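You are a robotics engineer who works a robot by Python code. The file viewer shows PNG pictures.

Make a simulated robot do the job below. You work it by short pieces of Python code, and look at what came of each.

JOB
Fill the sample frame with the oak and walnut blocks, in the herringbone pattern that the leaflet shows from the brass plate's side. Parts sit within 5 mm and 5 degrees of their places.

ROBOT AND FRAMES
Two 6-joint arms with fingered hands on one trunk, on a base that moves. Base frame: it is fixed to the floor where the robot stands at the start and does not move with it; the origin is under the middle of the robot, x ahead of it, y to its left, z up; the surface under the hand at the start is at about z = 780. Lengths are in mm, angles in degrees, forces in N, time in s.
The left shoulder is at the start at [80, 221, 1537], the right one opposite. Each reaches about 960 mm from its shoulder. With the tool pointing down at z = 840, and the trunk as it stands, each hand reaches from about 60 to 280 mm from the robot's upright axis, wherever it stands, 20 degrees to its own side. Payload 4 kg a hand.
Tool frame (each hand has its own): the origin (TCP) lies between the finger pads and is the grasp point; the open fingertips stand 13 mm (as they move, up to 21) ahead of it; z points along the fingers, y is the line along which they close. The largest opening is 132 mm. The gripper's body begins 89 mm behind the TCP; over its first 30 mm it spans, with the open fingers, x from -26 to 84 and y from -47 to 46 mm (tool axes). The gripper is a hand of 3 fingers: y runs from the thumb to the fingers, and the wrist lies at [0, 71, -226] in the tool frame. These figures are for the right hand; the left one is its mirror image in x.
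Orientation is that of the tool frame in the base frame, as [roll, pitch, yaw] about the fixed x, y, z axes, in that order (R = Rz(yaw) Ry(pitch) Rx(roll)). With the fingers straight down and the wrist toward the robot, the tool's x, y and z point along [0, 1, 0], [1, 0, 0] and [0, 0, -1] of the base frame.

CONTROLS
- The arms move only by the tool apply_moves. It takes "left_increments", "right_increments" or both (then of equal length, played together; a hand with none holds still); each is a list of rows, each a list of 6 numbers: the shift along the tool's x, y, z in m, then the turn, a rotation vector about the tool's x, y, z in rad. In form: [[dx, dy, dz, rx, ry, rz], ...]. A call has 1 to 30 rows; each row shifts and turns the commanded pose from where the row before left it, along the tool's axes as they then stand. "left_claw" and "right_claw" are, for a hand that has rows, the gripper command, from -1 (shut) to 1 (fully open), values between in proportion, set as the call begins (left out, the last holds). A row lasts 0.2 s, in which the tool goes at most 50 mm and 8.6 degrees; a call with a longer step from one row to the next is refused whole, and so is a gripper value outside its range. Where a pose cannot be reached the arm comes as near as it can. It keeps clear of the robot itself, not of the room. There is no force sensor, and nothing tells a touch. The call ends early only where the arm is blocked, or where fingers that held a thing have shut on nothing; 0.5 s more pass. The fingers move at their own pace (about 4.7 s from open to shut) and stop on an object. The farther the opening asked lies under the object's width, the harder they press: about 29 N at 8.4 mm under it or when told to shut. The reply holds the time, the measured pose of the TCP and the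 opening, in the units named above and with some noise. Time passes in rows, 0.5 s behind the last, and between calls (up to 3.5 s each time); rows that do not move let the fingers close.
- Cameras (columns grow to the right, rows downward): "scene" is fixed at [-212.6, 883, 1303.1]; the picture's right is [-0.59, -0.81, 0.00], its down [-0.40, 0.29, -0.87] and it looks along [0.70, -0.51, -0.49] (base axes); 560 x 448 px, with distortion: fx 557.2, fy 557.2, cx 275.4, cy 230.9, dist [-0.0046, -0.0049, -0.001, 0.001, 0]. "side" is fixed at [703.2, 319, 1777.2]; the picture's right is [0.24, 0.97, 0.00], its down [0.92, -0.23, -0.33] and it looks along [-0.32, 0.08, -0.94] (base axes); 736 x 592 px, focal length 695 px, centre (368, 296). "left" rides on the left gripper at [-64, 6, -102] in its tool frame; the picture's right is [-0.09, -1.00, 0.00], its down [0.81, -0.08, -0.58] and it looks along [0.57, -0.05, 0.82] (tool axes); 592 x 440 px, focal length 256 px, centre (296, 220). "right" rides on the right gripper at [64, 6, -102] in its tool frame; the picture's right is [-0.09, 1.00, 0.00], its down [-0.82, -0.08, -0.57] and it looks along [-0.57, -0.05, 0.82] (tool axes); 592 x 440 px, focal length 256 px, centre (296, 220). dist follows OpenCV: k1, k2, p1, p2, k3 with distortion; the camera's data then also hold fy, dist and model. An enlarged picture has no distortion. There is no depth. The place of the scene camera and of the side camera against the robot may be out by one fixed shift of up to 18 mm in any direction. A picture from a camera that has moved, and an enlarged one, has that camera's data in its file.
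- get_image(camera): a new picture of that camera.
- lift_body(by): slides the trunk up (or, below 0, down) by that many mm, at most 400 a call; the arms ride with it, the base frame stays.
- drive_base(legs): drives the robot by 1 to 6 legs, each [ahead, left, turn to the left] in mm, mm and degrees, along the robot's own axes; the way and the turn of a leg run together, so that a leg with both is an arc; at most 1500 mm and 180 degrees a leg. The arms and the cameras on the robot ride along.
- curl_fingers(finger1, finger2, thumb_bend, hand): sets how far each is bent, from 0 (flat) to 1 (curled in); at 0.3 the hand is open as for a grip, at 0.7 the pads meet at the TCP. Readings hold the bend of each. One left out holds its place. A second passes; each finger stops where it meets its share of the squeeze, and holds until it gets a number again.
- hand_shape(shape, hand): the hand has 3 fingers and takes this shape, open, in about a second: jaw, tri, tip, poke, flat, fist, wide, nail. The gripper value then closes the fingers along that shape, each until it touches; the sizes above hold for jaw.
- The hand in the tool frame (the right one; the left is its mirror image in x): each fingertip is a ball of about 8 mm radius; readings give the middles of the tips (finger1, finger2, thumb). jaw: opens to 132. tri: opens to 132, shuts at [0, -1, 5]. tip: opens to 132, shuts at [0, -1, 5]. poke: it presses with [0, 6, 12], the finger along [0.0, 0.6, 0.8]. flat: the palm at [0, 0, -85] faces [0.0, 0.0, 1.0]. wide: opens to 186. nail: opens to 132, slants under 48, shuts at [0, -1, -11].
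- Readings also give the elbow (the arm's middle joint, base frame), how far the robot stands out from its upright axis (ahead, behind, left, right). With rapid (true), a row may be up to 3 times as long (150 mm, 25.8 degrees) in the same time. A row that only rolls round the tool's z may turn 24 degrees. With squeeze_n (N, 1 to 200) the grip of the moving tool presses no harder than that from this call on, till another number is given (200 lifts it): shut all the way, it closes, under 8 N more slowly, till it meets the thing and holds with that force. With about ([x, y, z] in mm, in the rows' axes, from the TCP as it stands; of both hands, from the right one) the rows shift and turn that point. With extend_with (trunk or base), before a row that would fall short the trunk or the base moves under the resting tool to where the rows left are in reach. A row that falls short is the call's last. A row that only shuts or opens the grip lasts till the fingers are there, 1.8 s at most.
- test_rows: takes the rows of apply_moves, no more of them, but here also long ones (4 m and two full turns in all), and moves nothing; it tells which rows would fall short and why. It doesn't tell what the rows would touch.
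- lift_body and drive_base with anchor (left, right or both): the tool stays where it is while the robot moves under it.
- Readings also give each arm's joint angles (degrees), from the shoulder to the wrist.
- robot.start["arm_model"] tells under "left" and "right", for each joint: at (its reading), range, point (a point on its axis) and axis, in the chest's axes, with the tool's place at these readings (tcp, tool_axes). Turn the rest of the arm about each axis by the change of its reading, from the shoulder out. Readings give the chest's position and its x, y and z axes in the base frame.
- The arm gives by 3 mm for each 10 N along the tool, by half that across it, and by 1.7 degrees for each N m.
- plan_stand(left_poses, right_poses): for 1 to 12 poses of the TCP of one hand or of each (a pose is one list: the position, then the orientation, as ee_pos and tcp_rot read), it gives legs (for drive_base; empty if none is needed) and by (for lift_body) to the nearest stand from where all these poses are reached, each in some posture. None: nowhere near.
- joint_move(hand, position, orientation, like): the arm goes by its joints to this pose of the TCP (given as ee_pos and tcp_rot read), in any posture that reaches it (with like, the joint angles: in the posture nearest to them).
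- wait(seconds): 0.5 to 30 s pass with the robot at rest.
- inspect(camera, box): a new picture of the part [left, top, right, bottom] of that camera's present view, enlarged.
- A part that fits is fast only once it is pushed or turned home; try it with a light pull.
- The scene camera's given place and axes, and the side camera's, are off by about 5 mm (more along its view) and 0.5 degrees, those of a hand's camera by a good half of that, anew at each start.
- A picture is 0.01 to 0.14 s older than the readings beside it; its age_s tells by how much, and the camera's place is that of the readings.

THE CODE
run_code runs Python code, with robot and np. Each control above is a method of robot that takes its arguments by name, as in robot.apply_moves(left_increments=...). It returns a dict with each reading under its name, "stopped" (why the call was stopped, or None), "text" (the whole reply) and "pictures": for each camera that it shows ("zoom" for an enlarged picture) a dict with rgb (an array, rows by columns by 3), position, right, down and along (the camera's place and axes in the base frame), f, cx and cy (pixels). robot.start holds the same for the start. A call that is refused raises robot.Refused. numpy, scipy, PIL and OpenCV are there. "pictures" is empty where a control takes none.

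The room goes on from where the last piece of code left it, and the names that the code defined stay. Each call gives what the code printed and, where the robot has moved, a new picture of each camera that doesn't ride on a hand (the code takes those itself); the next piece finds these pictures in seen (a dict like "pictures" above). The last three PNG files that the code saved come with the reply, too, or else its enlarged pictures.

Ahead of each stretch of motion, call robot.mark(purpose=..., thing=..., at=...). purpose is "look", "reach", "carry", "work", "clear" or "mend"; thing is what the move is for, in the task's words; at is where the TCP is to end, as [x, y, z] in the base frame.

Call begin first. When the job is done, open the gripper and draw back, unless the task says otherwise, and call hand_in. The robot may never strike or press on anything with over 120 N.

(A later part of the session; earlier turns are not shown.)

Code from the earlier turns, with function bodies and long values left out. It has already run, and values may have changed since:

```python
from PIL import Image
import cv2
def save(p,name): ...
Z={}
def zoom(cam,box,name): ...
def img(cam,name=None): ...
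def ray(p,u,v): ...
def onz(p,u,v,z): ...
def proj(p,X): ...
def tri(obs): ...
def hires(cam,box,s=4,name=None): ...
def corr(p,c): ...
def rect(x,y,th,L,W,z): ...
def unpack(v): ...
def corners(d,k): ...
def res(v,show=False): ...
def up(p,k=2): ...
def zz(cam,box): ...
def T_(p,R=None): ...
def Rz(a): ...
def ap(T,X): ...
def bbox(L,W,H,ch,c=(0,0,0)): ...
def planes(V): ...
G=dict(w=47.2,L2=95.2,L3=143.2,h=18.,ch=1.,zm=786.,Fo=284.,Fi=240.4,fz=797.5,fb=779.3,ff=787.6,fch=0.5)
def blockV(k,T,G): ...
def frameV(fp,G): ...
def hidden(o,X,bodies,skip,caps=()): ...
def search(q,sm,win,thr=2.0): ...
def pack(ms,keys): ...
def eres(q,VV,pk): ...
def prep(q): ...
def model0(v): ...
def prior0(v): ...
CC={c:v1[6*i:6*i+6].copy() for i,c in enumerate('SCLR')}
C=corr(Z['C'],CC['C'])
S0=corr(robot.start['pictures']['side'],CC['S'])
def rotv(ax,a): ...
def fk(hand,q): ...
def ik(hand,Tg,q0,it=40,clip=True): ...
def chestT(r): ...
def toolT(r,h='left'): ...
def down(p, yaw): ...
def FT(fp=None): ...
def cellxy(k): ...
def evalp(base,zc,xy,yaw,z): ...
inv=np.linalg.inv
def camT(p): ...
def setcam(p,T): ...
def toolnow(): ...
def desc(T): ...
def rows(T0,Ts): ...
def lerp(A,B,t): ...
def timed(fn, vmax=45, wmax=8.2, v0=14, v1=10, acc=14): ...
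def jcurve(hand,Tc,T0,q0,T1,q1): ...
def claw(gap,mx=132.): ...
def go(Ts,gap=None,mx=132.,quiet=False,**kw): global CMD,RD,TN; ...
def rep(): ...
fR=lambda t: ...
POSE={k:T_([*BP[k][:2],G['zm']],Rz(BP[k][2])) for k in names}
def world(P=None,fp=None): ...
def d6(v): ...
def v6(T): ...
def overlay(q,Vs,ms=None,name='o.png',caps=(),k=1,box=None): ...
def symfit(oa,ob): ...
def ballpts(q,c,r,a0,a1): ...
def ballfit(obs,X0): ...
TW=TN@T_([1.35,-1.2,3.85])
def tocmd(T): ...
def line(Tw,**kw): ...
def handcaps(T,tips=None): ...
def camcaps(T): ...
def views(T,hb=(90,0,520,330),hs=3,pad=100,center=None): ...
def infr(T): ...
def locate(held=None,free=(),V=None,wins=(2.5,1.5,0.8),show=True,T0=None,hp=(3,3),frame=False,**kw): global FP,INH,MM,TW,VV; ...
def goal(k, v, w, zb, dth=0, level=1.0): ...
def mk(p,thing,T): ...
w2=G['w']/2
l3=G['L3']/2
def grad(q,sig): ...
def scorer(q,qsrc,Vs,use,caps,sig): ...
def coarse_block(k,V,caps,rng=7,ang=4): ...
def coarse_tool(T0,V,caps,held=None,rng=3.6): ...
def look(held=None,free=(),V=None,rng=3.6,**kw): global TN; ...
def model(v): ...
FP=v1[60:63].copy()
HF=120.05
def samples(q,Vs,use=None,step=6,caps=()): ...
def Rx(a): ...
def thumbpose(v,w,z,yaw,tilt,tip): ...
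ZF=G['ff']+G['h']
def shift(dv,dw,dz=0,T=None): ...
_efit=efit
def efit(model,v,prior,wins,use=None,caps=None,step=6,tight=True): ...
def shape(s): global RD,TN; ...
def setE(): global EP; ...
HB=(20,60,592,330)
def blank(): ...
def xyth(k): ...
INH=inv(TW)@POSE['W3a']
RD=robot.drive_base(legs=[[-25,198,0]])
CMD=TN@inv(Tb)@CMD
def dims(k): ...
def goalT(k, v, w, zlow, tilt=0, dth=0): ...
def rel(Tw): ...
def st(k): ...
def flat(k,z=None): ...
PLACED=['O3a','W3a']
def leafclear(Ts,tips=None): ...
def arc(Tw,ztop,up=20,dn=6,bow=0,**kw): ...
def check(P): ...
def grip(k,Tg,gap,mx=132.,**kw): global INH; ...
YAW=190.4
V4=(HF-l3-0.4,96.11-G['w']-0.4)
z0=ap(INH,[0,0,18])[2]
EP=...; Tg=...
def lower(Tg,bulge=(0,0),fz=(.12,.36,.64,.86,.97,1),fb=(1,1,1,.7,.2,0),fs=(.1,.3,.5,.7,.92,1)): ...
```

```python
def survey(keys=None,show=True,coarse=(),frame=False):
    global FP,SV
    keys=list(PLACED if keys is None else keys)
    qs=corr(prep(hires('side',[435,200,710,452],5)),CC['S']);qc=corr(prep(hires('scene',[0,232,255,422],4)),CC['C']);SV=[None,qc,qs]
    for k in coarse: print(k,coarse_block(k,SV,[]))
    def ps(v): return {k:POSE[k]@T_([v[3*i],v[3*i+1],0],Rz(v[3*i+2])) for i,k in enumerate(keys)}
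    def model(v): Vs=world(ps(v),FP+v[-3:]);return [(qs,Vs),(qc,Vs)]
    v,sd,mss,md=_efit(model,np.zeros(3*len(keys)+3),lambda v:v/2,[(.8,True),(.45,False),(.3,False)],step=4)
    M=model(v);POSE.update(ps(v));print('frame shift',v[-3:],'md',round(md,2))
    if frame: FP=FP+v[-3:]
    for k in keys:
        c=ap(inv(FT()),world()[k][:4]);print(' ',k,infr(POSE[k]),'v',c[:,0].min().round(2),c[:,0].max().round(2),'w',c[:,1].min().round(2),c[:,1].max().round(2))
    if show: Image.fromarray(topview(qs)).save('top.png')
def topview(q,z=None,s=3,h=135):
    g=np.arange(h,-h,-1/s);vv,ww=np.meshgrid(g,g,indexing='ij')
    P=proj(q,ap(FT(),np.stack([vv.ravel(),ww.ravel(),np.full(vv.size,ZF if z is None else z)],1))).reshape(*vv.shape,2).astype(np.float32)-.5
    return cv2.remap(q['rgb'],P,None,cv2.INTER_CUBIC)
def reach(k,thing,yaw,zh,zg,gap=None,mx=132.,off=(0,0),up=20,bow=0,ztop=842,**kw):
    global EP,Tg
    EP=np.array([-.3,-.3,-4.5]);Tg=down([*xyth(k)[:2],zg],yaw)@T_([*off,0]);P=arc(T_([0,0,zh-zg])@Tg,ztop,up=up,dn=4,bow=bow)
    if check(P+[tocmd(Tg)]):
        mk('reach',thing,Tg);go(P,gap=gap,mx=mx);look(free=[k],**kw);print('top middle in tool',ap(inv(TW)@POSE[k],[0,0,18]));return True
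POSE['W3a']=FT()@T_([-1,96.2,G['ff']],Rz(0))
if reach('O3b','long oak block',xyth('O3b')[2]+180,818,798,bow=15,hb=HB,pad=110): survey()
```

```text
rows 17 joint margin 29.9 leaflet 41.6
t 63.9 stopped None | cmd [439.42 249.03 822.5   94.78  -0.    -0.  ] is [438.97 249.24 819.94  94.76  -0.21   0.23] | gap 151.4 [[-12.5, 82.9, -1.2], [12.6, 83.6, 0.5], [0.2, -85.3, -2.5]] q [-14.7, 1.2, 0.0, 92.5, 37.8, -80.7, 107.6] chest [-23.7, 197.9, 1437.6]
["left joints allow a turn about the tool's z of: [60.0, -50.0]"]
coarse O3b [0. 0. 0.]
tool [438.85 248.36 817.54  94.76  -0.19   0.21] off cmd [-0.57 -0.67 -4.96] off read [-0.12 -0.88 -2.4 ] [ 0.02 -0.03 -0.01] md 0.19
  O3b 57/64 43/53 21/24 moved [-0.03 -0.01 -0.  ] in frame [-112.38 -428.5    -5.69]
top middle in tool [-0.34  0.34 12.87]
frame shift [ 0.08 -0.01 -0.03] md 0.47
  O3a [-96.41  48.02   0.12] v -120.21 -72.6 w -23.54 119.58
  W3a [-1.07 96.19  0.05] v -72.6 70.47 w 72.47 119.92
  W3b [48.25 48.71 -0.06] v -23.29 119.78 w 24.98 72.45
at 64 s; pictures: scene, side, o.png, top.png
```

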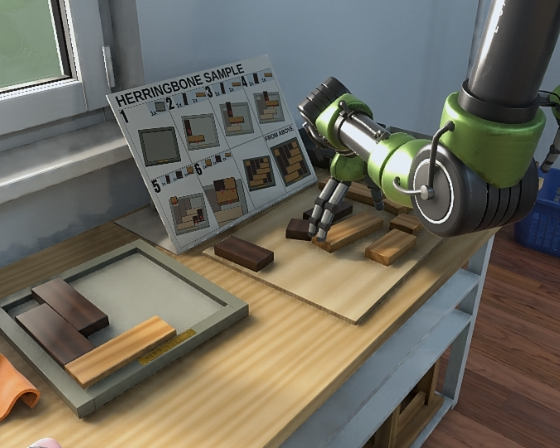

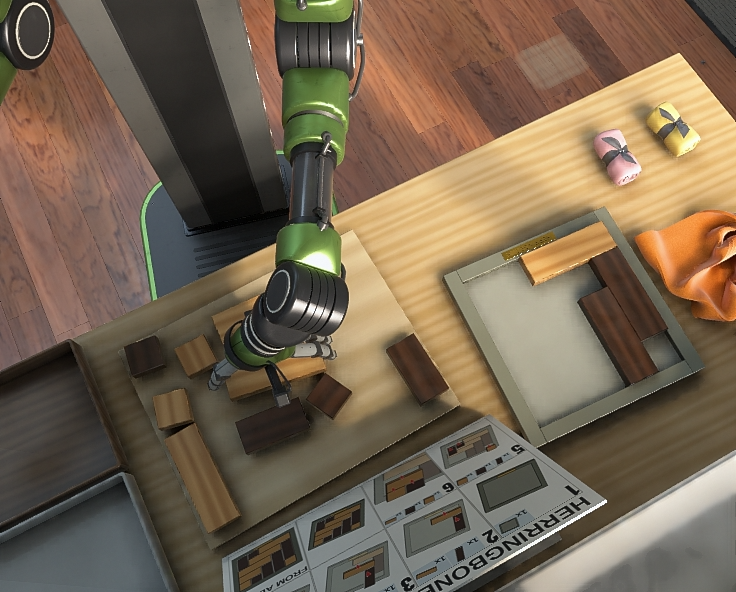

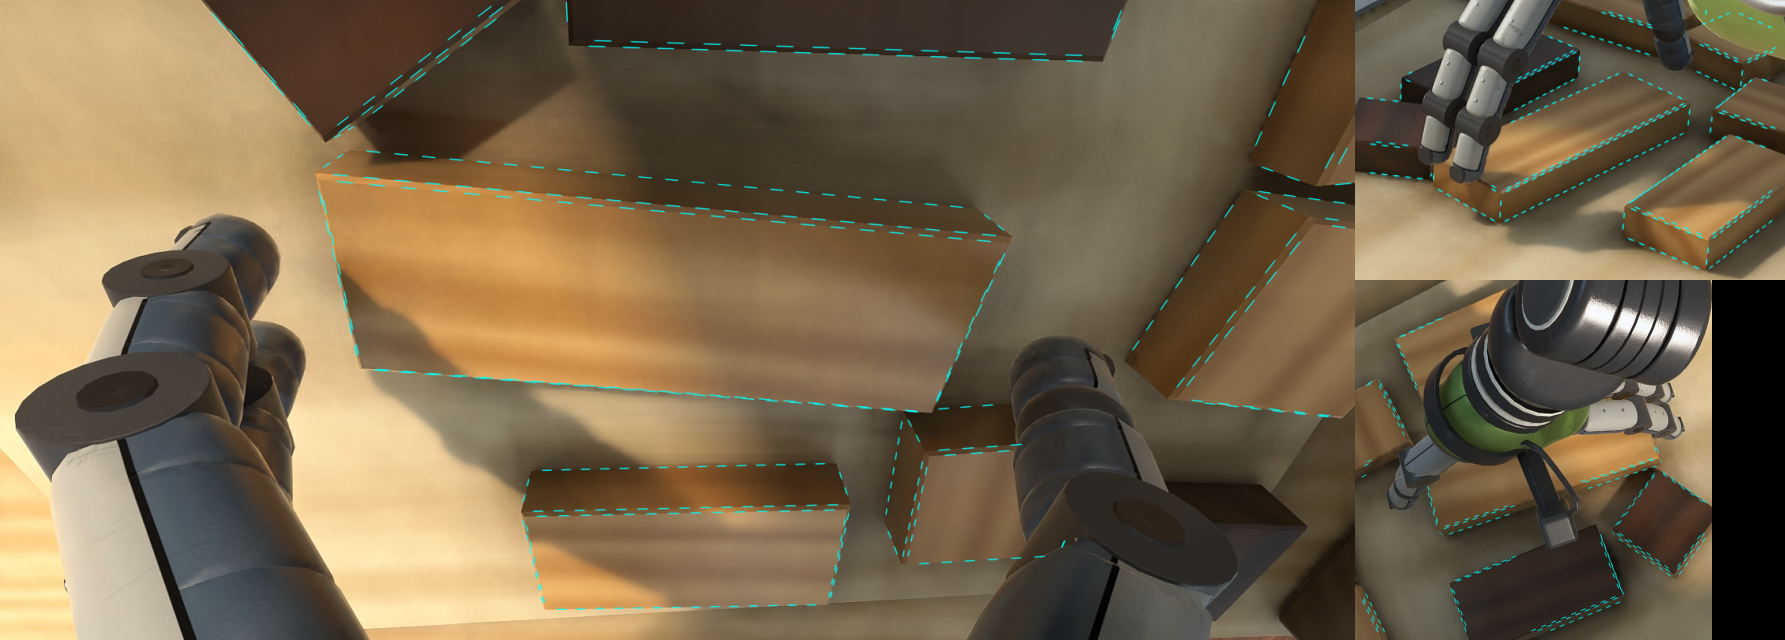

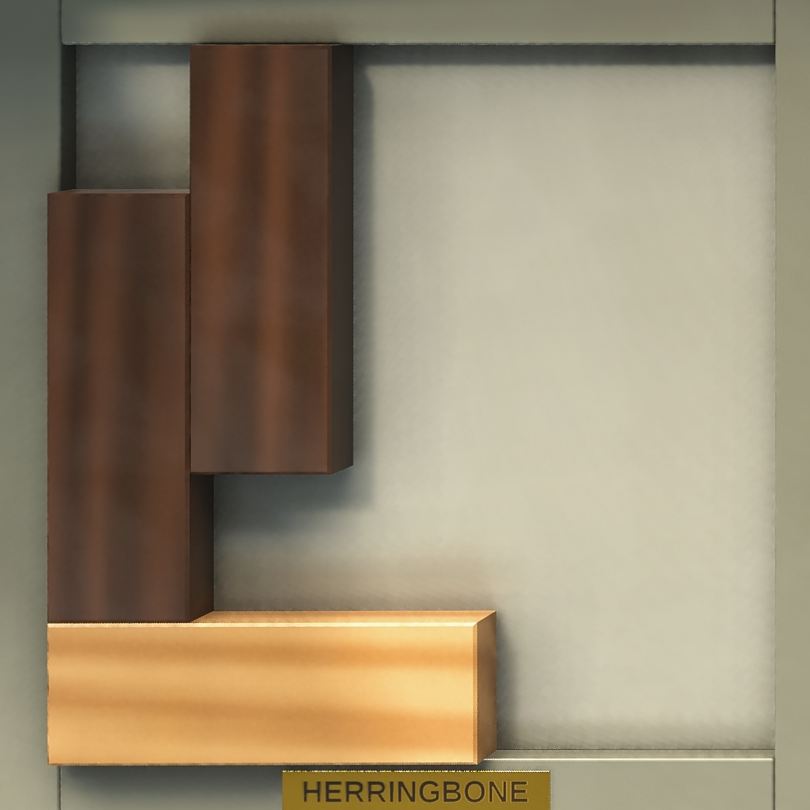

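```python
def carry(k,thing,v,w,yaw,tilt,dv=0,dw=0,bow=0,ztop=838,up=22,**kw):
    global YAW,EP
    YAW=yaw;EP=np.array([0.2,0,-4.7]);c0=CMD;Tg=goalT(k,v+dv,w+dw,ZF+5,tilt);P=arc(Tg,ztop,up=up,dn=0,bow=bow,v0=2,v1=6,acc=6)
    if check(P):
        mk('carry',thing,goalT(k,v,w,G['ff'],tilt));go(P)
        if RD['stopped'] is None: look(k,**kw);st(k)
grip('O3b',Tg,125,186,hb=HB,pad=110)
if ap(INH,[0,0,18])[2]<-5: carry('O3b','long oak block',-48.65,0.6,100.45,5.95,dv=.65,dw=-1.2,hb=HB,pad=130)
```

```text
t 64.9 stopped None | cmd [439.69 249.41 802.96  94.78  -0.    -0.  ] is [440.24 251.21 801.23  94.89  -0.16   0.22] | gap 151.4 [[-12.5, 82.9, -1.2], [12.6, 83.6, 0.5], [0.2, -85.3, -2.5]] q [-14.4, 1.4, 0.0, 88.9, 38.3, -78.2, 105.3] chest [-23.7, 197.9, 1437.6]
["left joints allow a turn about the tool's z of: [60.0, -50.0]"]
t 66.1 stopped None | cmd [439.69 249.41 802.96  94.78  -0.    -0.  ] is [439.89 247.85 802.68  94.72   0.21   0.14] | gap 134.8 [[-11.8, 78.4, 1.6], [12.2, 78.5, 3.8], [-0.2, -79.1, 0.7]] q [-14.4, 1.5, 0.0, 89.0, 38.6, -78.2, 105.3] chest [-24.2, 197.7, 1437.7]
["left joints allow a turn about the tool's z of: [60.0, -50.0]"]
tool [439.68 248.85 799.    94.76   0.2    0.12] off cmd [-0.01 -0.55 -3.96] off read [-0.21  1.   -3.68] [-0.02 -0.02 -0.04] md 0.19
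  O3b 51/54 34/41 20/22 moved [-0.31 -0.52 -1.06  0.12  0.18  0.05] in frame [-112.33 -428.17   -5.65]
  top middle in tool [ 0.57  0.28 -5.64] corner z [786.63 786.6  786.6  786.64]
tip middles below top [7.59 9.74 6.12]
rows 17 joint margin 5.2 leaflet 122.0
t 70.5 stopped None | cmd [425.39 679.41 837.47 100.41  -5.77   0.13] is [426.32 680.72 835.87 100.5   -6.09   0.21] | gap 134.7 [[-11.8, 78.4, 1.6], [12.2, 78.5, 3.8], [-0.2, -79.1, 0.7]] q [40.5, 14.6, 0.0, 79.1, 30.8, -109.6, 66.4] chest [-23.3, 200.1, 1437.6]
["left joints allow a turn about the tool's z of: [10.0, -100.0]"]
tool [425.51 680.36 832.5  100.48  -6.06   0.21] off cmd [ 0.12  0.95 -4.97] off read [-0.81 -0.36 -3.38] [0.03 0.   0.03] md 0.29
  O3b 54/54 45/45 22/22 moved [-0.18  0.09 -0.27  0.25  0.13 -0.  ] in frame [-47.84   0.22   0.06]
  top middle in tool [ 0.56  0.41 -5.37] corner z [812.09 827.99 827.85 811.96]
bottom corners (v,w,z) [[-24.11, -70.82, 812.09], [-24.25, 71.31, 827.99], [-71.57, 71.27, 827.85], [-71.42, -70.86, 811.96]]
tip ends [[-35.6, 76.5, 831.6], [-59.6, 76.8, 829.6], [-47.1, -80.2, 814.8]]
at 71 s; pictures: scene, side, o.png
```

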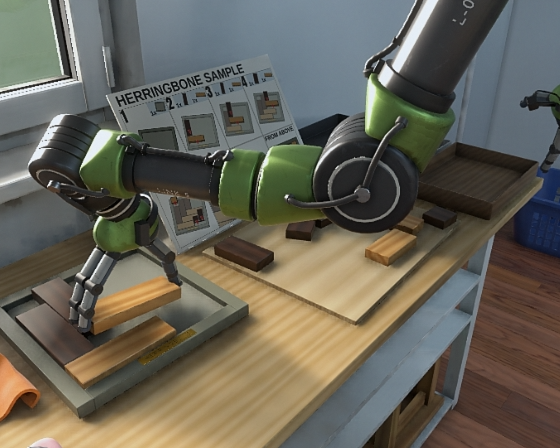

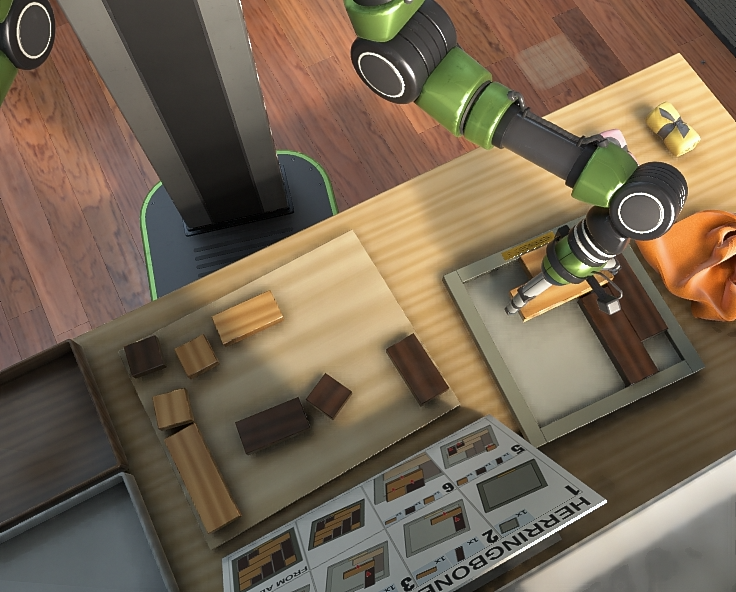

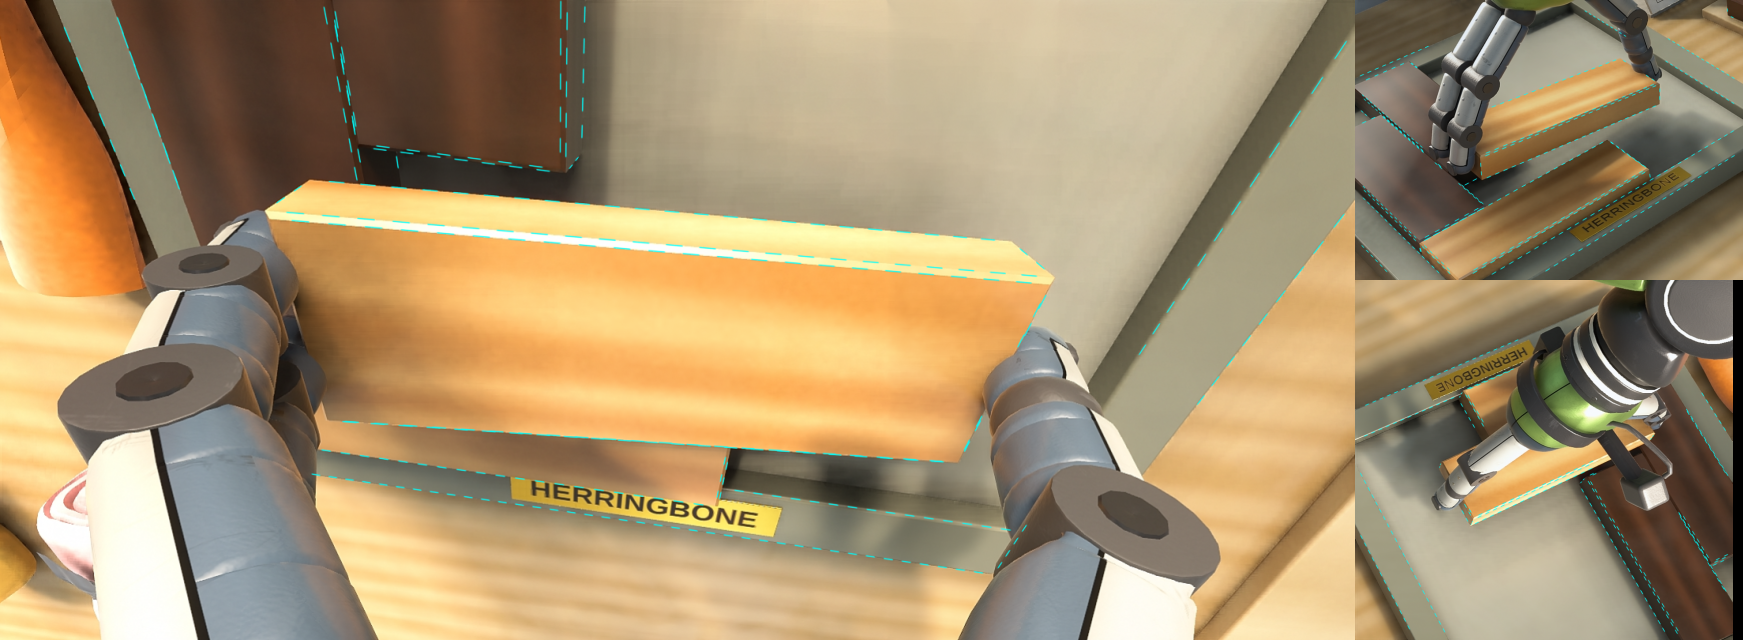

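```python
lower(goalT('O3b',-48.65,0.6,G['ff']+0.0,6.5),(0,0),fs=(0,.05,.1,.3,.8,1));look('O3b',hb=HB,pad=130,show=False);st('O3b');blank()
```

```text
t 71.9 stopped None | cmd [424.65 679.16 815.63 100.36  -5.89   0.29] is [426.05 679.94 814.68 100.4   -6.06   0.31] | gap 134.7 [[-11.8, 78.4, 1.6], [12.2, 78.5, 3.8], [-0.2, -79.1, 0.7]] q [40.4, 14.8, 0.0, 75.4, 30.2, -106.5, 64.6] chest [-23.3, 200.0, 1437.6]
["left joints allow a turn about the tool's z of: [20.0, -100.0]"]
tool [425.3  678.92 811.37 100.41  -6.05   0.29] off cmd [ 0.65 -0.24 -4.26] off read [-0.75 -1.02 -3.31] [ 0.01 -0.02 -0.01] md 0.28
  O3b 51/52 28/28 21/21 moved [ 0.01  0.03  0.06  0.02 -0.    0.01] in frame [-48.3   -1.17  -0.  ]
  top middle in tool [ 0.54  0.4  -5.42] corner z [791.03 806.87 806.78 790.93]
bottom corners (v,w,z) [[-24.64, -72.25, 791.03], [-24.64, 69.89, 806.87], [-71.95, 69.9, 806.78], [-71.95, -72.24, 790.93]]
tip ends [[-35.9, 75.1, 810.5], [-60.0, 75.5, 808.4], [-47.7, -81.6, 793.7]]
at 72 s; pictures: scene, side, o.png
```

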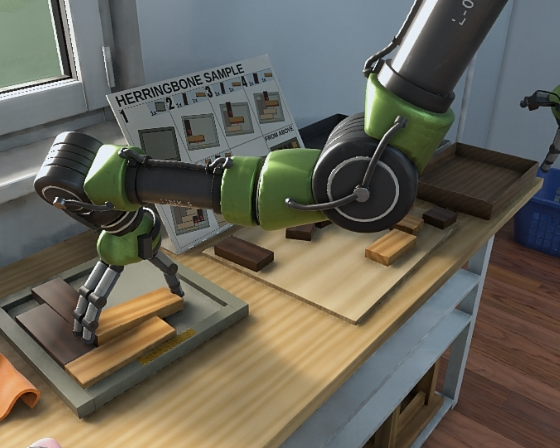

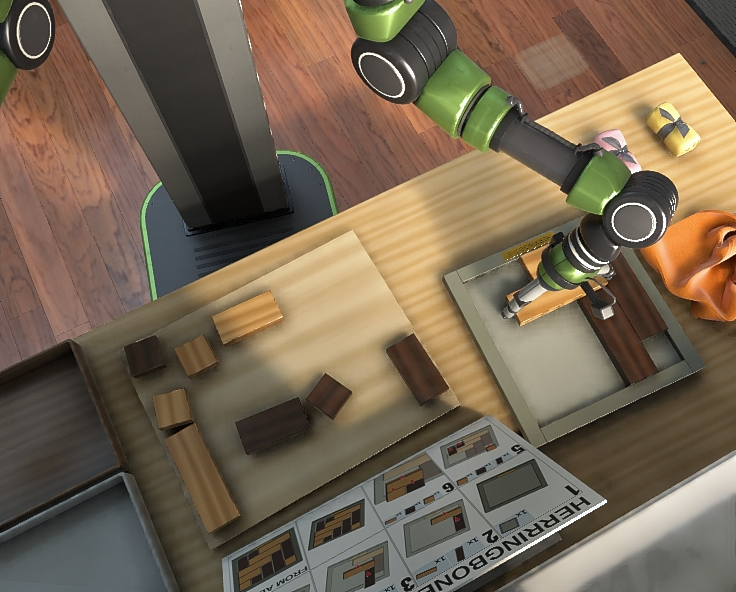

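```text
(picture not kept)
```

```python
go([shift(-.4,1.2,-.5),shift(-.6,1.9,-.8)]);look('O3b',hb=HB,pad=130,show=False);st('O3b');blank()
def release(k,thing,gap,mx=132.,near=(),**kw):
    mk('clear',thing,T_([0,0,30])@TW);go([CMD],gap=gap,mx=mx);flat(k)
    if k not in PLACED:PLACED.append(k)
    look(free=[k,*near],**kw)
c=ap(inv(FT()),world()['O3b'][:4])
if c[:,1].min()>-71.2: release('O3b','long oak block',152,186,hb=HB,pad=130)
```

```text
t 72.5 stopped None | cmd [423.71 680.92 814.83 100.36  -5.89   0.29] is [424.54 682.87 813.46 100.41  -6.01   0.21] | gap 134.7 [[-11.8, 78.4, 1.6], [12.2, 78.5, 3.8], [-0.2, -79.1, 0.7]] q [40.7, 14.9, 0.0, 75.0, 30.1, -106.4, 64.3] chest [-23.4, 200.0, 1437.6]
["left joints allow a turn about the tool's z of: [20.0, -100.0]"]
tool [424.57 680.52 810.1  100.43  -6.01   0.19] off cmd [ 0.85 -0.4  -4.73] off read [ 0.02 -2.36 -3.36] [-0.01 -0.01 -0.02] md 0.29
  O3b 49/50 28/28 21/21 moved [ 0.02 -0.05  0.   -0.15  0.01 -0.01] in frame [-48.76   0.5    0.01]
  top middle in tool [ 0.55  0.38 -5.43] corner z [789.75 805.56 805.51 789.7 ]
bottom corners (v,w,z) [[-25.09, -70.57, 789.75], [-25.12, 71.58, 805.56], [-72.43, 71.57, 805.51], [-72.4, -70.57, 789.7]]
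tip ends [[-36.4, 76.8, 809.2], [-60.4, 77.2, 807.1], [-48.1, -79.9, 792.5]]
t 73.8 stopped None | cmd [423.71 680.92 814.83 100.36  -5.89   0.29] is [424.44 683.12 813.76 100.42  -6.04   0.2 ] | gap 152.7 [[-12.8, 84.2, -1.0], [12.4, 83.7, -1.2], [0.1, -85.6, -1.8]] q [40.7, 14.9, 0.0, 75.1, 30.1, -106.4, 64.3] chest [-23.5, 199.9, 1437.6]
["left joints allow a turn about the tool's z of: [20.0, -100.0]"]
coarse O3b [-0.5  0.   0. ]
tool [424.51 680.68 810.52 100.41  -6.03   0.19] off cmd [ 0.79 -0.24 -4.32] off read [ 0.06 -2.44 -3.24] [ 0.01 -0.02  0.01] md 0.31
  O3b 52/54 32/32 19/19 moved [ 0.12 -0.03  0.06] in frame [-48.79   0.88   0.07]
at 74 s; pictures: scene, side, o.png
```

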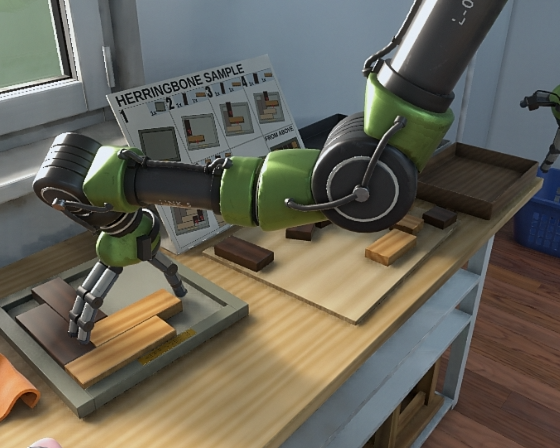

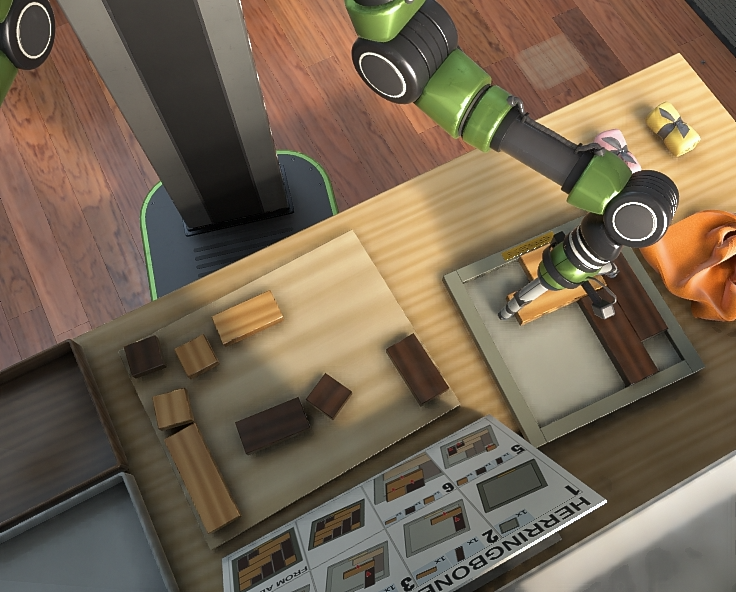

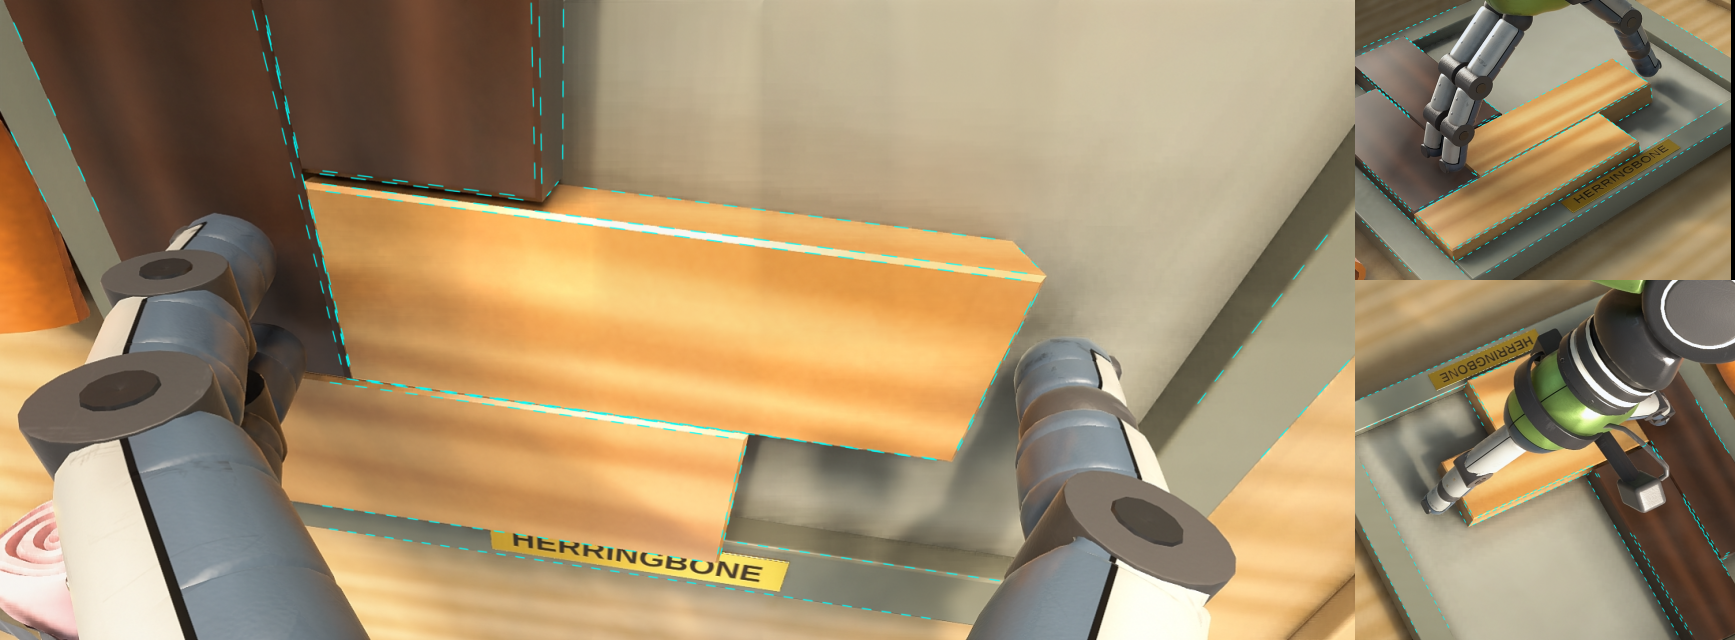

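```python
Rq=corr(Z['R'],CC['R'])
X,e=tri([(Rq,803,481),(C,1589,462),(S0,126,473)]);print('tray corner',X,e,ap(inv(down([*xyth('O3c')[:2],802],xyth('O3c')[2]+90)),[X,onz(Rq,1170,357,X[2]),onz(C,1320,383,X[2])]))
y=ap(inv(down([*xyth('O3c')[:2],802],xyth('O3c')[2]+90)),[X,onz(Rq,1170,357,X[2])])[:,1].max()
HC=(70,0,560,330)
if y<-68 and reach('O3c','long oak block',xyth('O3c')[2]+90,824,802,gap=58,mx=186,bow=25,ztop=850,hb=HC,pad=110): survey(show=False)
```

```text
tray corner [535.48  29.03 813.7 ] [9.1, 7.3, 2.5] [[  53.32  -81.93  -11.7 ]
 [ -87.11  -78.87  -11.7 ]
 [-122.25  -97.35  -11.7 ]]
rows 19 joint margin 4.1 leaflet 73.0
t 78.7 stopped None | cmd [564.57 122.75 828.5  105.93   0.     0.  ] is [565.09 122.42 826.43 105.83  -0.52   0.07] | gap 57.7 [[-11.7, 36.2, 5.9], [12.5, 37.2, 4.8], [0.1, -37.7, 3.7]] q [-25.0, 26.4, 0.0, 59.0, 33.3, -61.4, 120.9] chest [-21.7, 197.0, 1437.7]
["left joints allow a turn about the tool's z of: [60.0, -30.0]"]
coarse O3c [0. 0. 0.]
tool [564.51 122.57 822.42 105.84  -0.5    0.05] off cmd [-0.06 -0.18 -6.08] off read [-0.58  0.16 -4.01] [ 0.01 -0.02 -0.  ] md 0.15
  O3c 59/59 31/46 11/11 moved [ 0.1  -0.   -0.02] in frame [ -12.15 -575.44    5.45]
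top middle in tool [ 0.15 -0.21 17.74]
frame shift [ 0.07 -0.01 -0.03] md 0.43
  O3a [-96.42  48.01   0.11] v -120.21 -72.62 w -23.55 119.56
  W3a [-1.07 96.25  0.03] v -72.59 70.45 w 72.55 119.95
  W3b [48.22 48.71 -0.07] v -23.32 119.76 w 24.97 72.46
  O3b [-48.84   0.95   0.01] v -72.51 -25.17 w -70.56 72.46
at 79 s; pictures: scene, side, o.png
```

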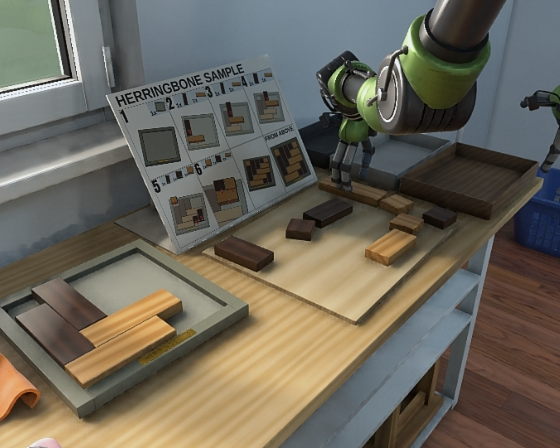

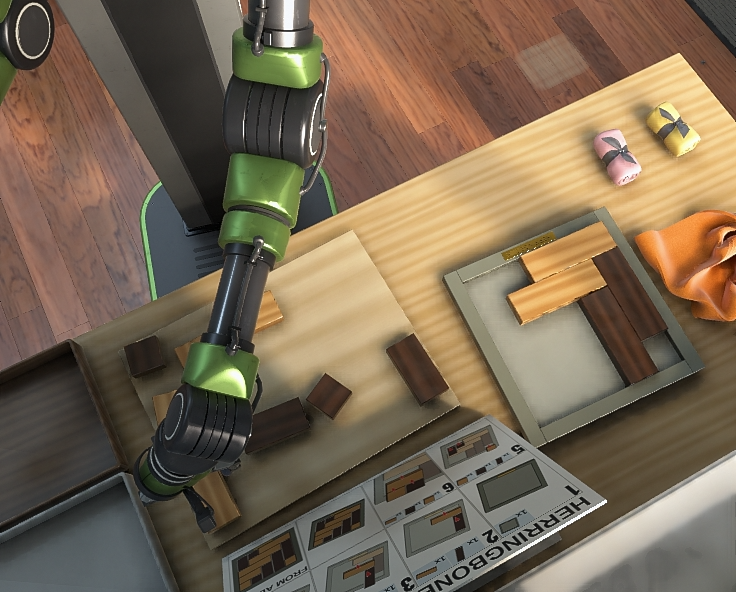

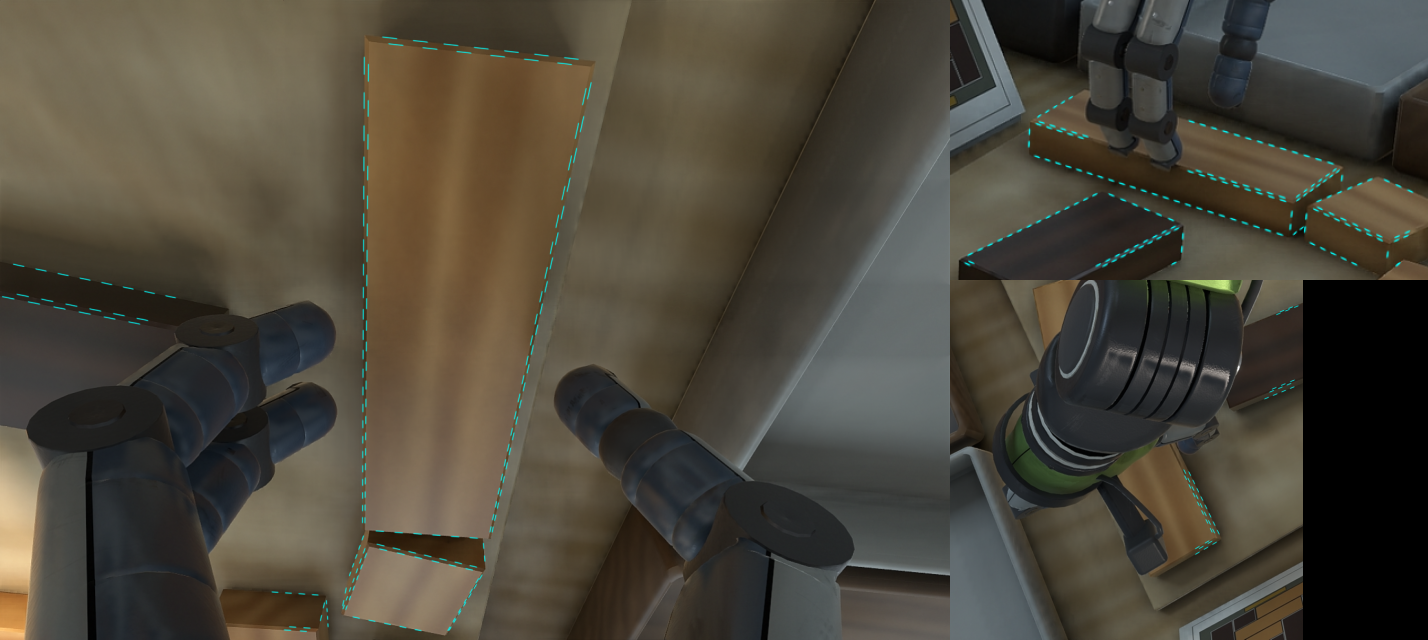

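```python
grip('O3c',down([*xyth('O3c')[:2],801.3],xyth('O3c')[2]+90),30,186,hb=HC,pad=100)
YAW=190.45;V6=(-25.17+w2+.3,-48.0+.5)
mk('carry','long oak block',goal('O3c',*V6,G['ff']+3))
go([shift(0,0,3),shift(0,0,7),shift(0,0,12)]);look('O3c',hb=HC,pad=100)
```

```text
t 79.8 stopped None | cmd [564.43 122.66 807.38 105.91  -0.     0.  ] is [564.59 124.58 804.72 105.77  -0.43  -0.04] | gap 57.7 [[-11.7, 36.2, 5.9], [12.5, 37.2, 4.8], [0.1, -37.7, 3.7]] q [-25.0, 27.3, 0.0, 54.0, 34.6, -58.1, 118.2] chest [-21.7, 197.1, 1437.7]
["left joints allow a turn about the tool's z of: [50.0, -40.0]"]
t 81.0 stopped None | cmd [564.43 122.66 807.38 105.91  -0.     0.  ] is [564.91 124.27 804.21 105.77  -0.42  -0.04] | gap 44.0 [[-12.0, 30.1, 4.5], [11.7, 30.2, 5.3], [-0.5, -27.6, 3.3]] q [-25.0, 27.4, 0.0, 53.7, 34.7, -57.9, 118.1] chest [-21.6, 197.0, 1437.7]
["left joints allow a turn about the tool's z of: [50.0, -40.0]"]
tool [564.37 123.27 801.21 105.79  -0.42  -0.04] off cmd [-0.06  0.61 -6.17] off read [-0.55 -1.   -3.  ] [ 0.    0.01 -0.02] md 0.1
  O3c 50/50 30/35 10/10 moved [-0.41  0.64  1.12 -1.91  0.11 -0.  ] in frame [ -12.47 -573.96    5.32]
  top middle in tool [ 0.37  1.24 -4.51] corner z [787.   787.18 788.42 788.24]
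tip middles below top [7.76 8.57 6.99]
t 82.1 stopped None | cmd [564.43 122.66 819.38 105.91  -0.     0.  ] is [564.1  124.34 816.76 105.85  -0.35  -0.  ] | gap 44.0 [[-12.0, 30.1, 4.5], [11.7, 30.2, 5.3], [-0.5, -27.6, 3.3]] q [-25.0, 26.6, 0.0, 57.2, 33.8, -60.1, 119.8] chest [-21.6, 197.0, 1437.7]
["left joints allow a turn about the tool's z of: [50.0, -40.0]"]
tool [564.13 123.98 813.96 105.88  -0.36  -0.  ] off cmd [-0.3   1.32 -5.42] off read [ 0.02 -0.36 -2.8 ] [-0.01 -0.   -0.03] md 0.2
  O3c 45/50 20/41 7/9 moved [-0.91 -0.08 -0.1  -0.3  -0.12 -0.01] in frame [ -13.48 -573.4     5.4 ]
  top middle in tool [ 1.32  1.26 -4.41] corner z [799.62 799.58 801.11 801.15]
at 82 s; pictures: scene, side, o.png
```

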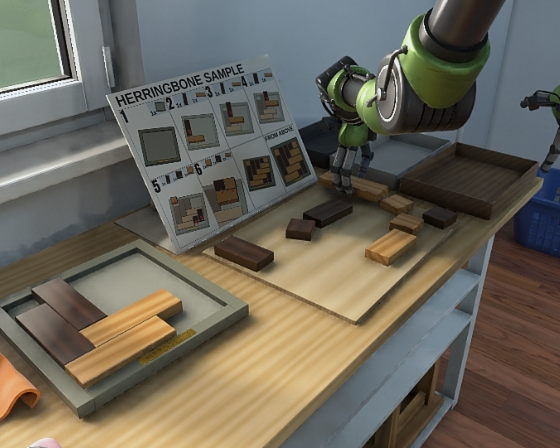

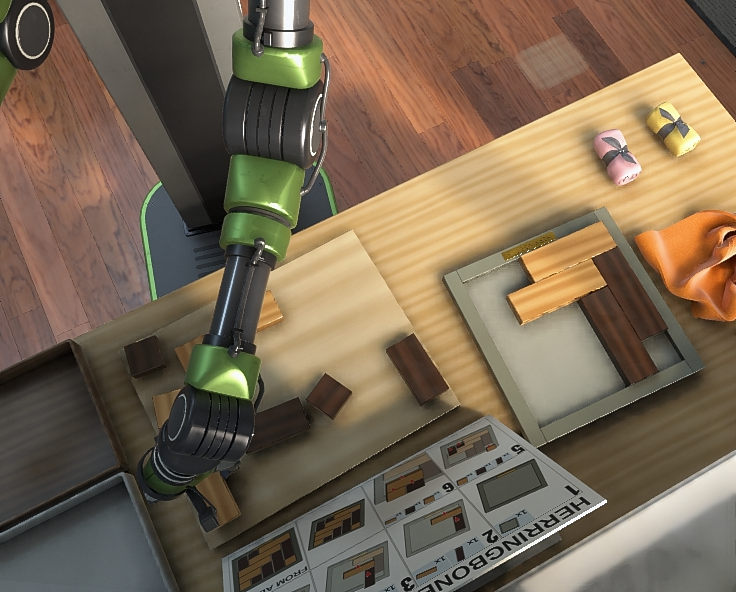

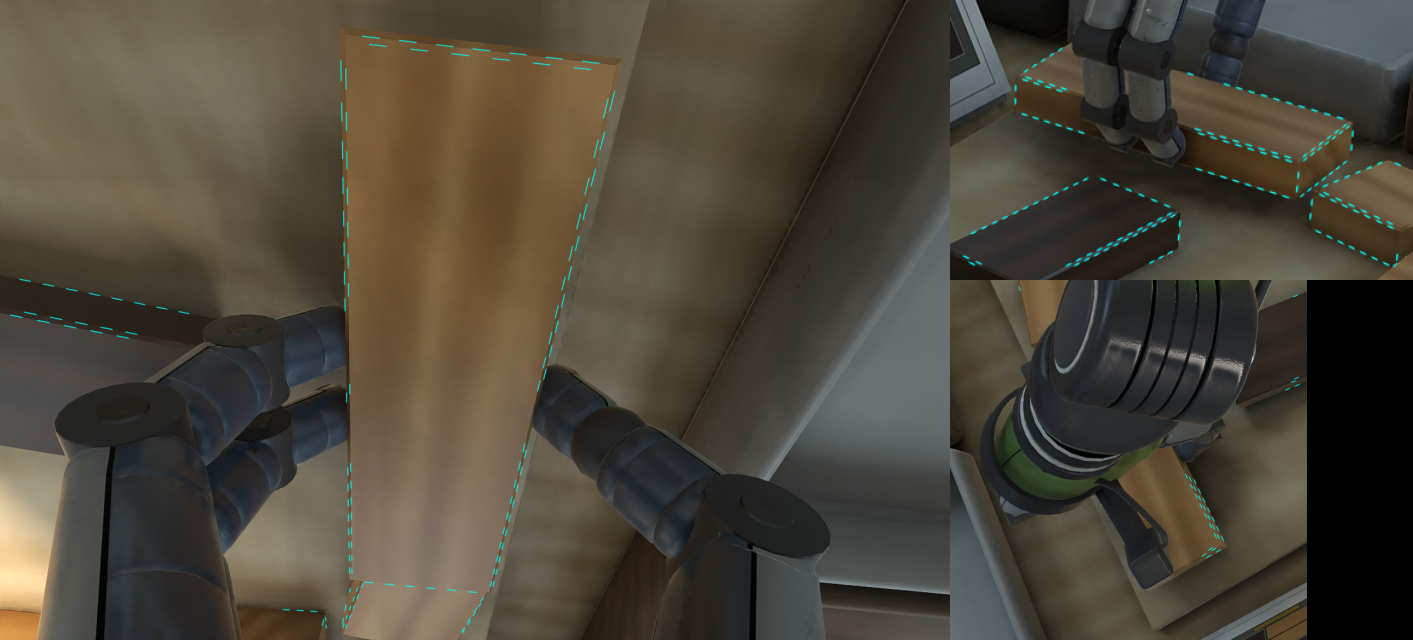

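```python
INH=T_([-.95,0,0])@INH
def carry(k,thing,v,w,yaw,tilt,dv=0,dw=0,bow=0,ztop=840,up=22,v0=2,zh=5,**kw):
    global YAW,EP
    YAW=yaw;EP=np.array([0.2,0.6,-5]);Tg=goalT(k,v+dv,w+dw,ZF+zh,tilt);P=arc(Tg,ztop,up=up,dn=0,bow=bow,v0=v0,v1=6,acc=6)
    if check(P):
        mk('carry',thing,goalT(k,v,w,G['ff']+3,tilt));go(P)
        if RD['stopped'] is None: look(k,**kw);st(k)
V6=(-25.17+w2+.6,(24.97-HF)/2)
carry('O3c','long oak block',*V6,190.45,15,dv=.3,bow=25,ztop=846,up=10,v0=8,hb=HC,pad=120)
```

```text
rows 18 joint margin 10.3 leaflet 56.1
t 87.0 stopped None | cmd [484.82 644.43 837.02 190.48 -17.21   0.01] is [484.2  645.41 835.28 190.46 -17.28   0.05] | gap 44.0 [[-12.3, 29.4, 5.1], [12.3, 28.6, 5.4], [-0.5, -27.6, 3.3]] q [28.0, 15.9, 0.0, 78.1, 7.0, -72.3, 161.6] chest [-23.0, 197.8, 1437.3]
["left joints allow a turn about the tool's z of: [120.0, -10.0]"]
tool [483.59 644.49 832.43 190.5  -17.29  -0.01] off cmd [-1.24  0.06 -4.58] off read [-0.62 -0.92 -2.84] [-0.01 -0.05 -0.03] md 0.33
  O3c 50/50 29/42 27/27 moved [-0.05 -0.06  0.15  0.28 -0.04  0.04] in frame [ -1.24 -47.85   0.04]
  top middle in tool [ 0.44  1.12 -4.56] corner z [826.1  825.92 813.39 813.57]
bottom corners (v,w,z) [[-24.11, 23.63, 826.1], [-24.0, -119.39, 825.92], [21.63, -119.34, 813.39], [21.52, 23.68, 813.57]]
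tip ends [[-26.3, -35.2, 828.8], [-25.7, -59.8, 828.3], [28.6, -46.9, 812.5]]
at 87 s; pictures: scene, side, o.png
```

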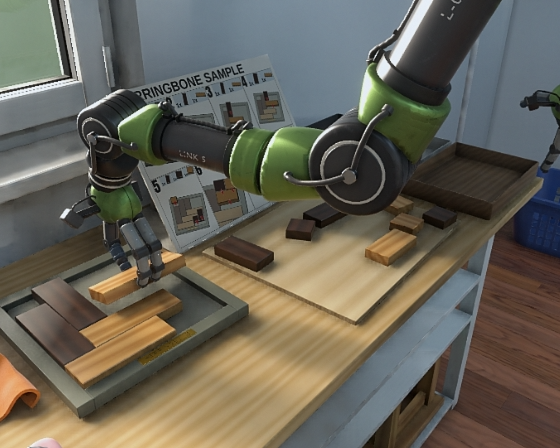

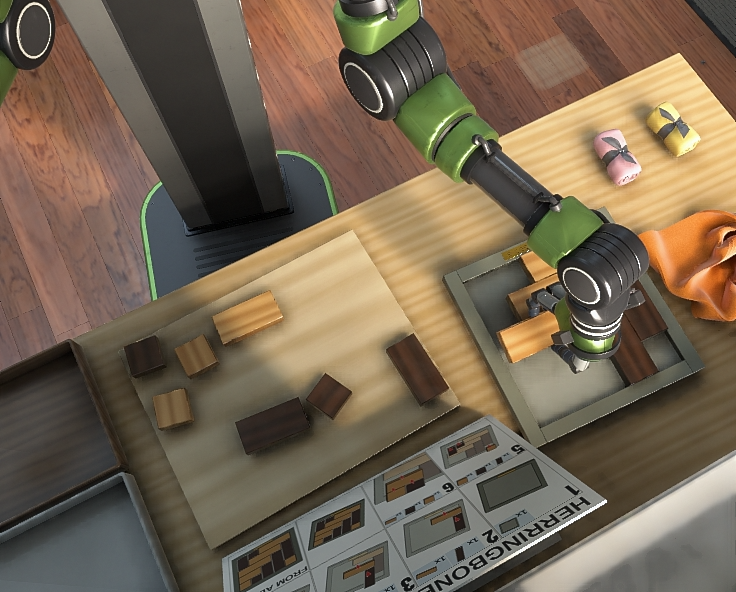

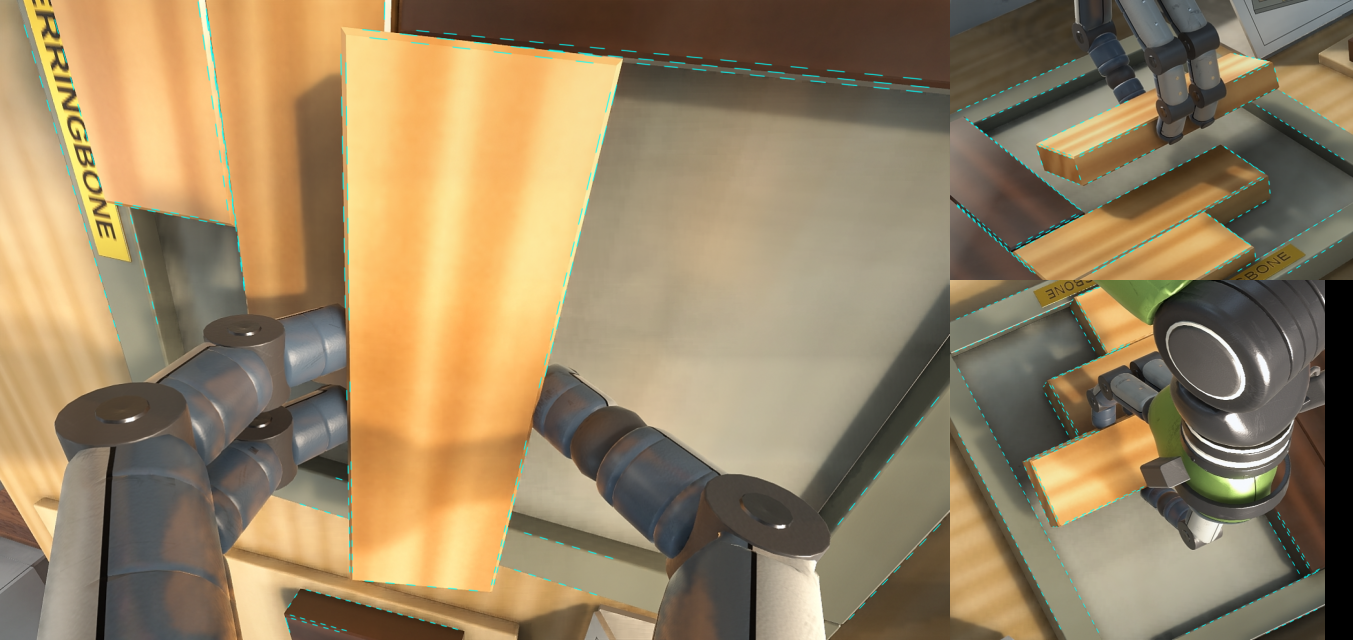

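```python
lower(goalT('O3c',V6[0],V6[1]+.5,G['ff']+3.7,15.3),fs=(.4,.8,1,1,1,1));look('O3c',hb=HC,pad=120,show=False);st('O3c');blank()
```

```text
t 88.6 stopped None | cmd [485.8  645.45 817.27 190.41 -17.16   0.09] is [485.97 646.43 816.42 190.41 -17.3   -0.01] | gap 43.8 [[-12.3, 29.4, 5.1], [12.3, 28.6, 5.4], [-0.2, -28.4, 2.9]] q [28.0, 16.5, 0.0, 74.0, 7.1, -68.8, 161.2] chest [-22.9, 197.9, 1437.3]
["left joints allow a turn about the tool's z of: [110.0, -10.0]"]
tool [485.37 645.06 812.5  190.49 -17.32  -0.05] off cmd [-0.44 -0.39 -4.77] off read [-0.6  -1.37 -3.92] [-0.02 -0.01 -0.07] md 0.31
  O3c 50/50 29/33 26/27 moved [ 0.02 -0.01 -0.02  0.02  0.04 -0.  ] in frame [  0.61 -47.59   0.03]
  top middle in tool [ 0.41  1.11 -4.55] corner z [806.16 805.98 793.42 793.6 ]
bottom corners (v,w,z) [[-22.23, 23.9, 806.16], [-22.16, -119.12, 805.98], [23.46, -119.08, 793.42], [23.38, 23.94, 793.6]]
tip ends [[-24.5, -34.9, 808.9], [-23.8, -59.5, 808.3], [31.4, -47.0, 792.7]]
at 89 s; pictures: scene, side, o.png
```

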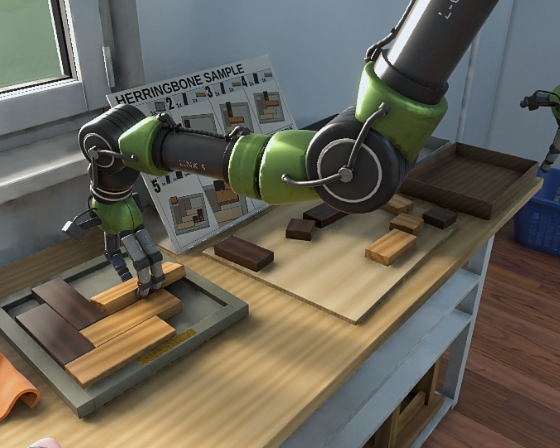

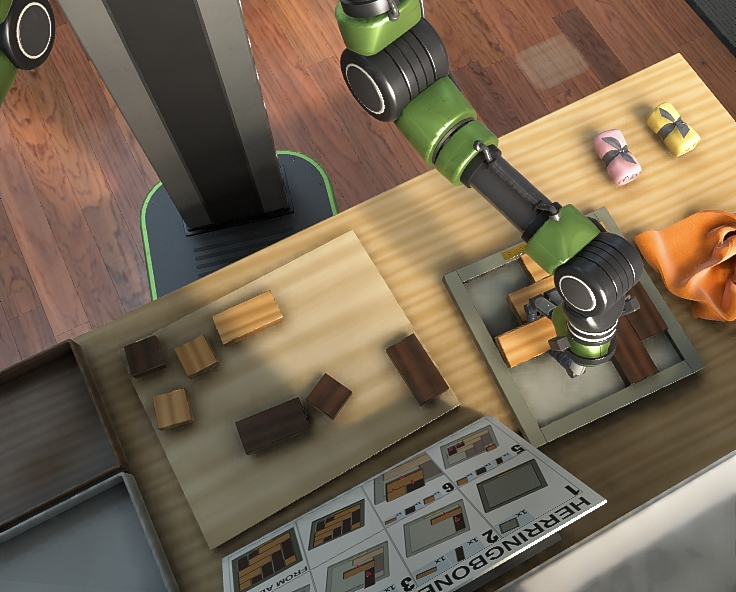

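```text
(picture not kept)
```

```python
release('O3c','long oak block',53,186,hb=HC,pad=120);st('O3c')
```

```text
t 90.0 stopped None | cmd [485.8  645.45 817.27 190.41 -17.16   0.09] is [485.67 646.78 816.51 190.48 -17.3   -0.11] | gap 52.0 [[-11.9, 34.1, 5.6], [11.9, 33.8, 5.8], [0.3, -35.4, 3.8]] q [28.0, 16.5, 0.0, 74.1, 7.1, -68.9, 161.2] chest [-23.2, 197.7, 1437.3]
["left joints allow a turn about the tool's z of: [110.0, -10.0]"]
coarse O3c [ 0.  -1.  -0.5]
tool [485.39 645.05 813.25 190.49 -17.32  -0.12] off cmd [-0.41 -0.4  -4.02] off read [-0.28 -1.73 -3.26] [-0.01 -0.01 -0.01] md 0.26
  O3c 56/56 24/26 22/23 moved [ 0.24  0.26 -0.07] in frame [  1.36 -47.35  -0.54]
bottom corners (v,w,z) [[-21.63, 24.37, 790.05], [-22.97, -118.64, 790.05], [24.35, -119.08, 790.05], [25.69, 23.93, 790.05]]
tip ends [[-29.1, -35.3, 810.6], [-28.9, -59.1, 810.3], [37.8, -47.5, 790.5]]
at 90 s; pictures: scene, side, o.png
```

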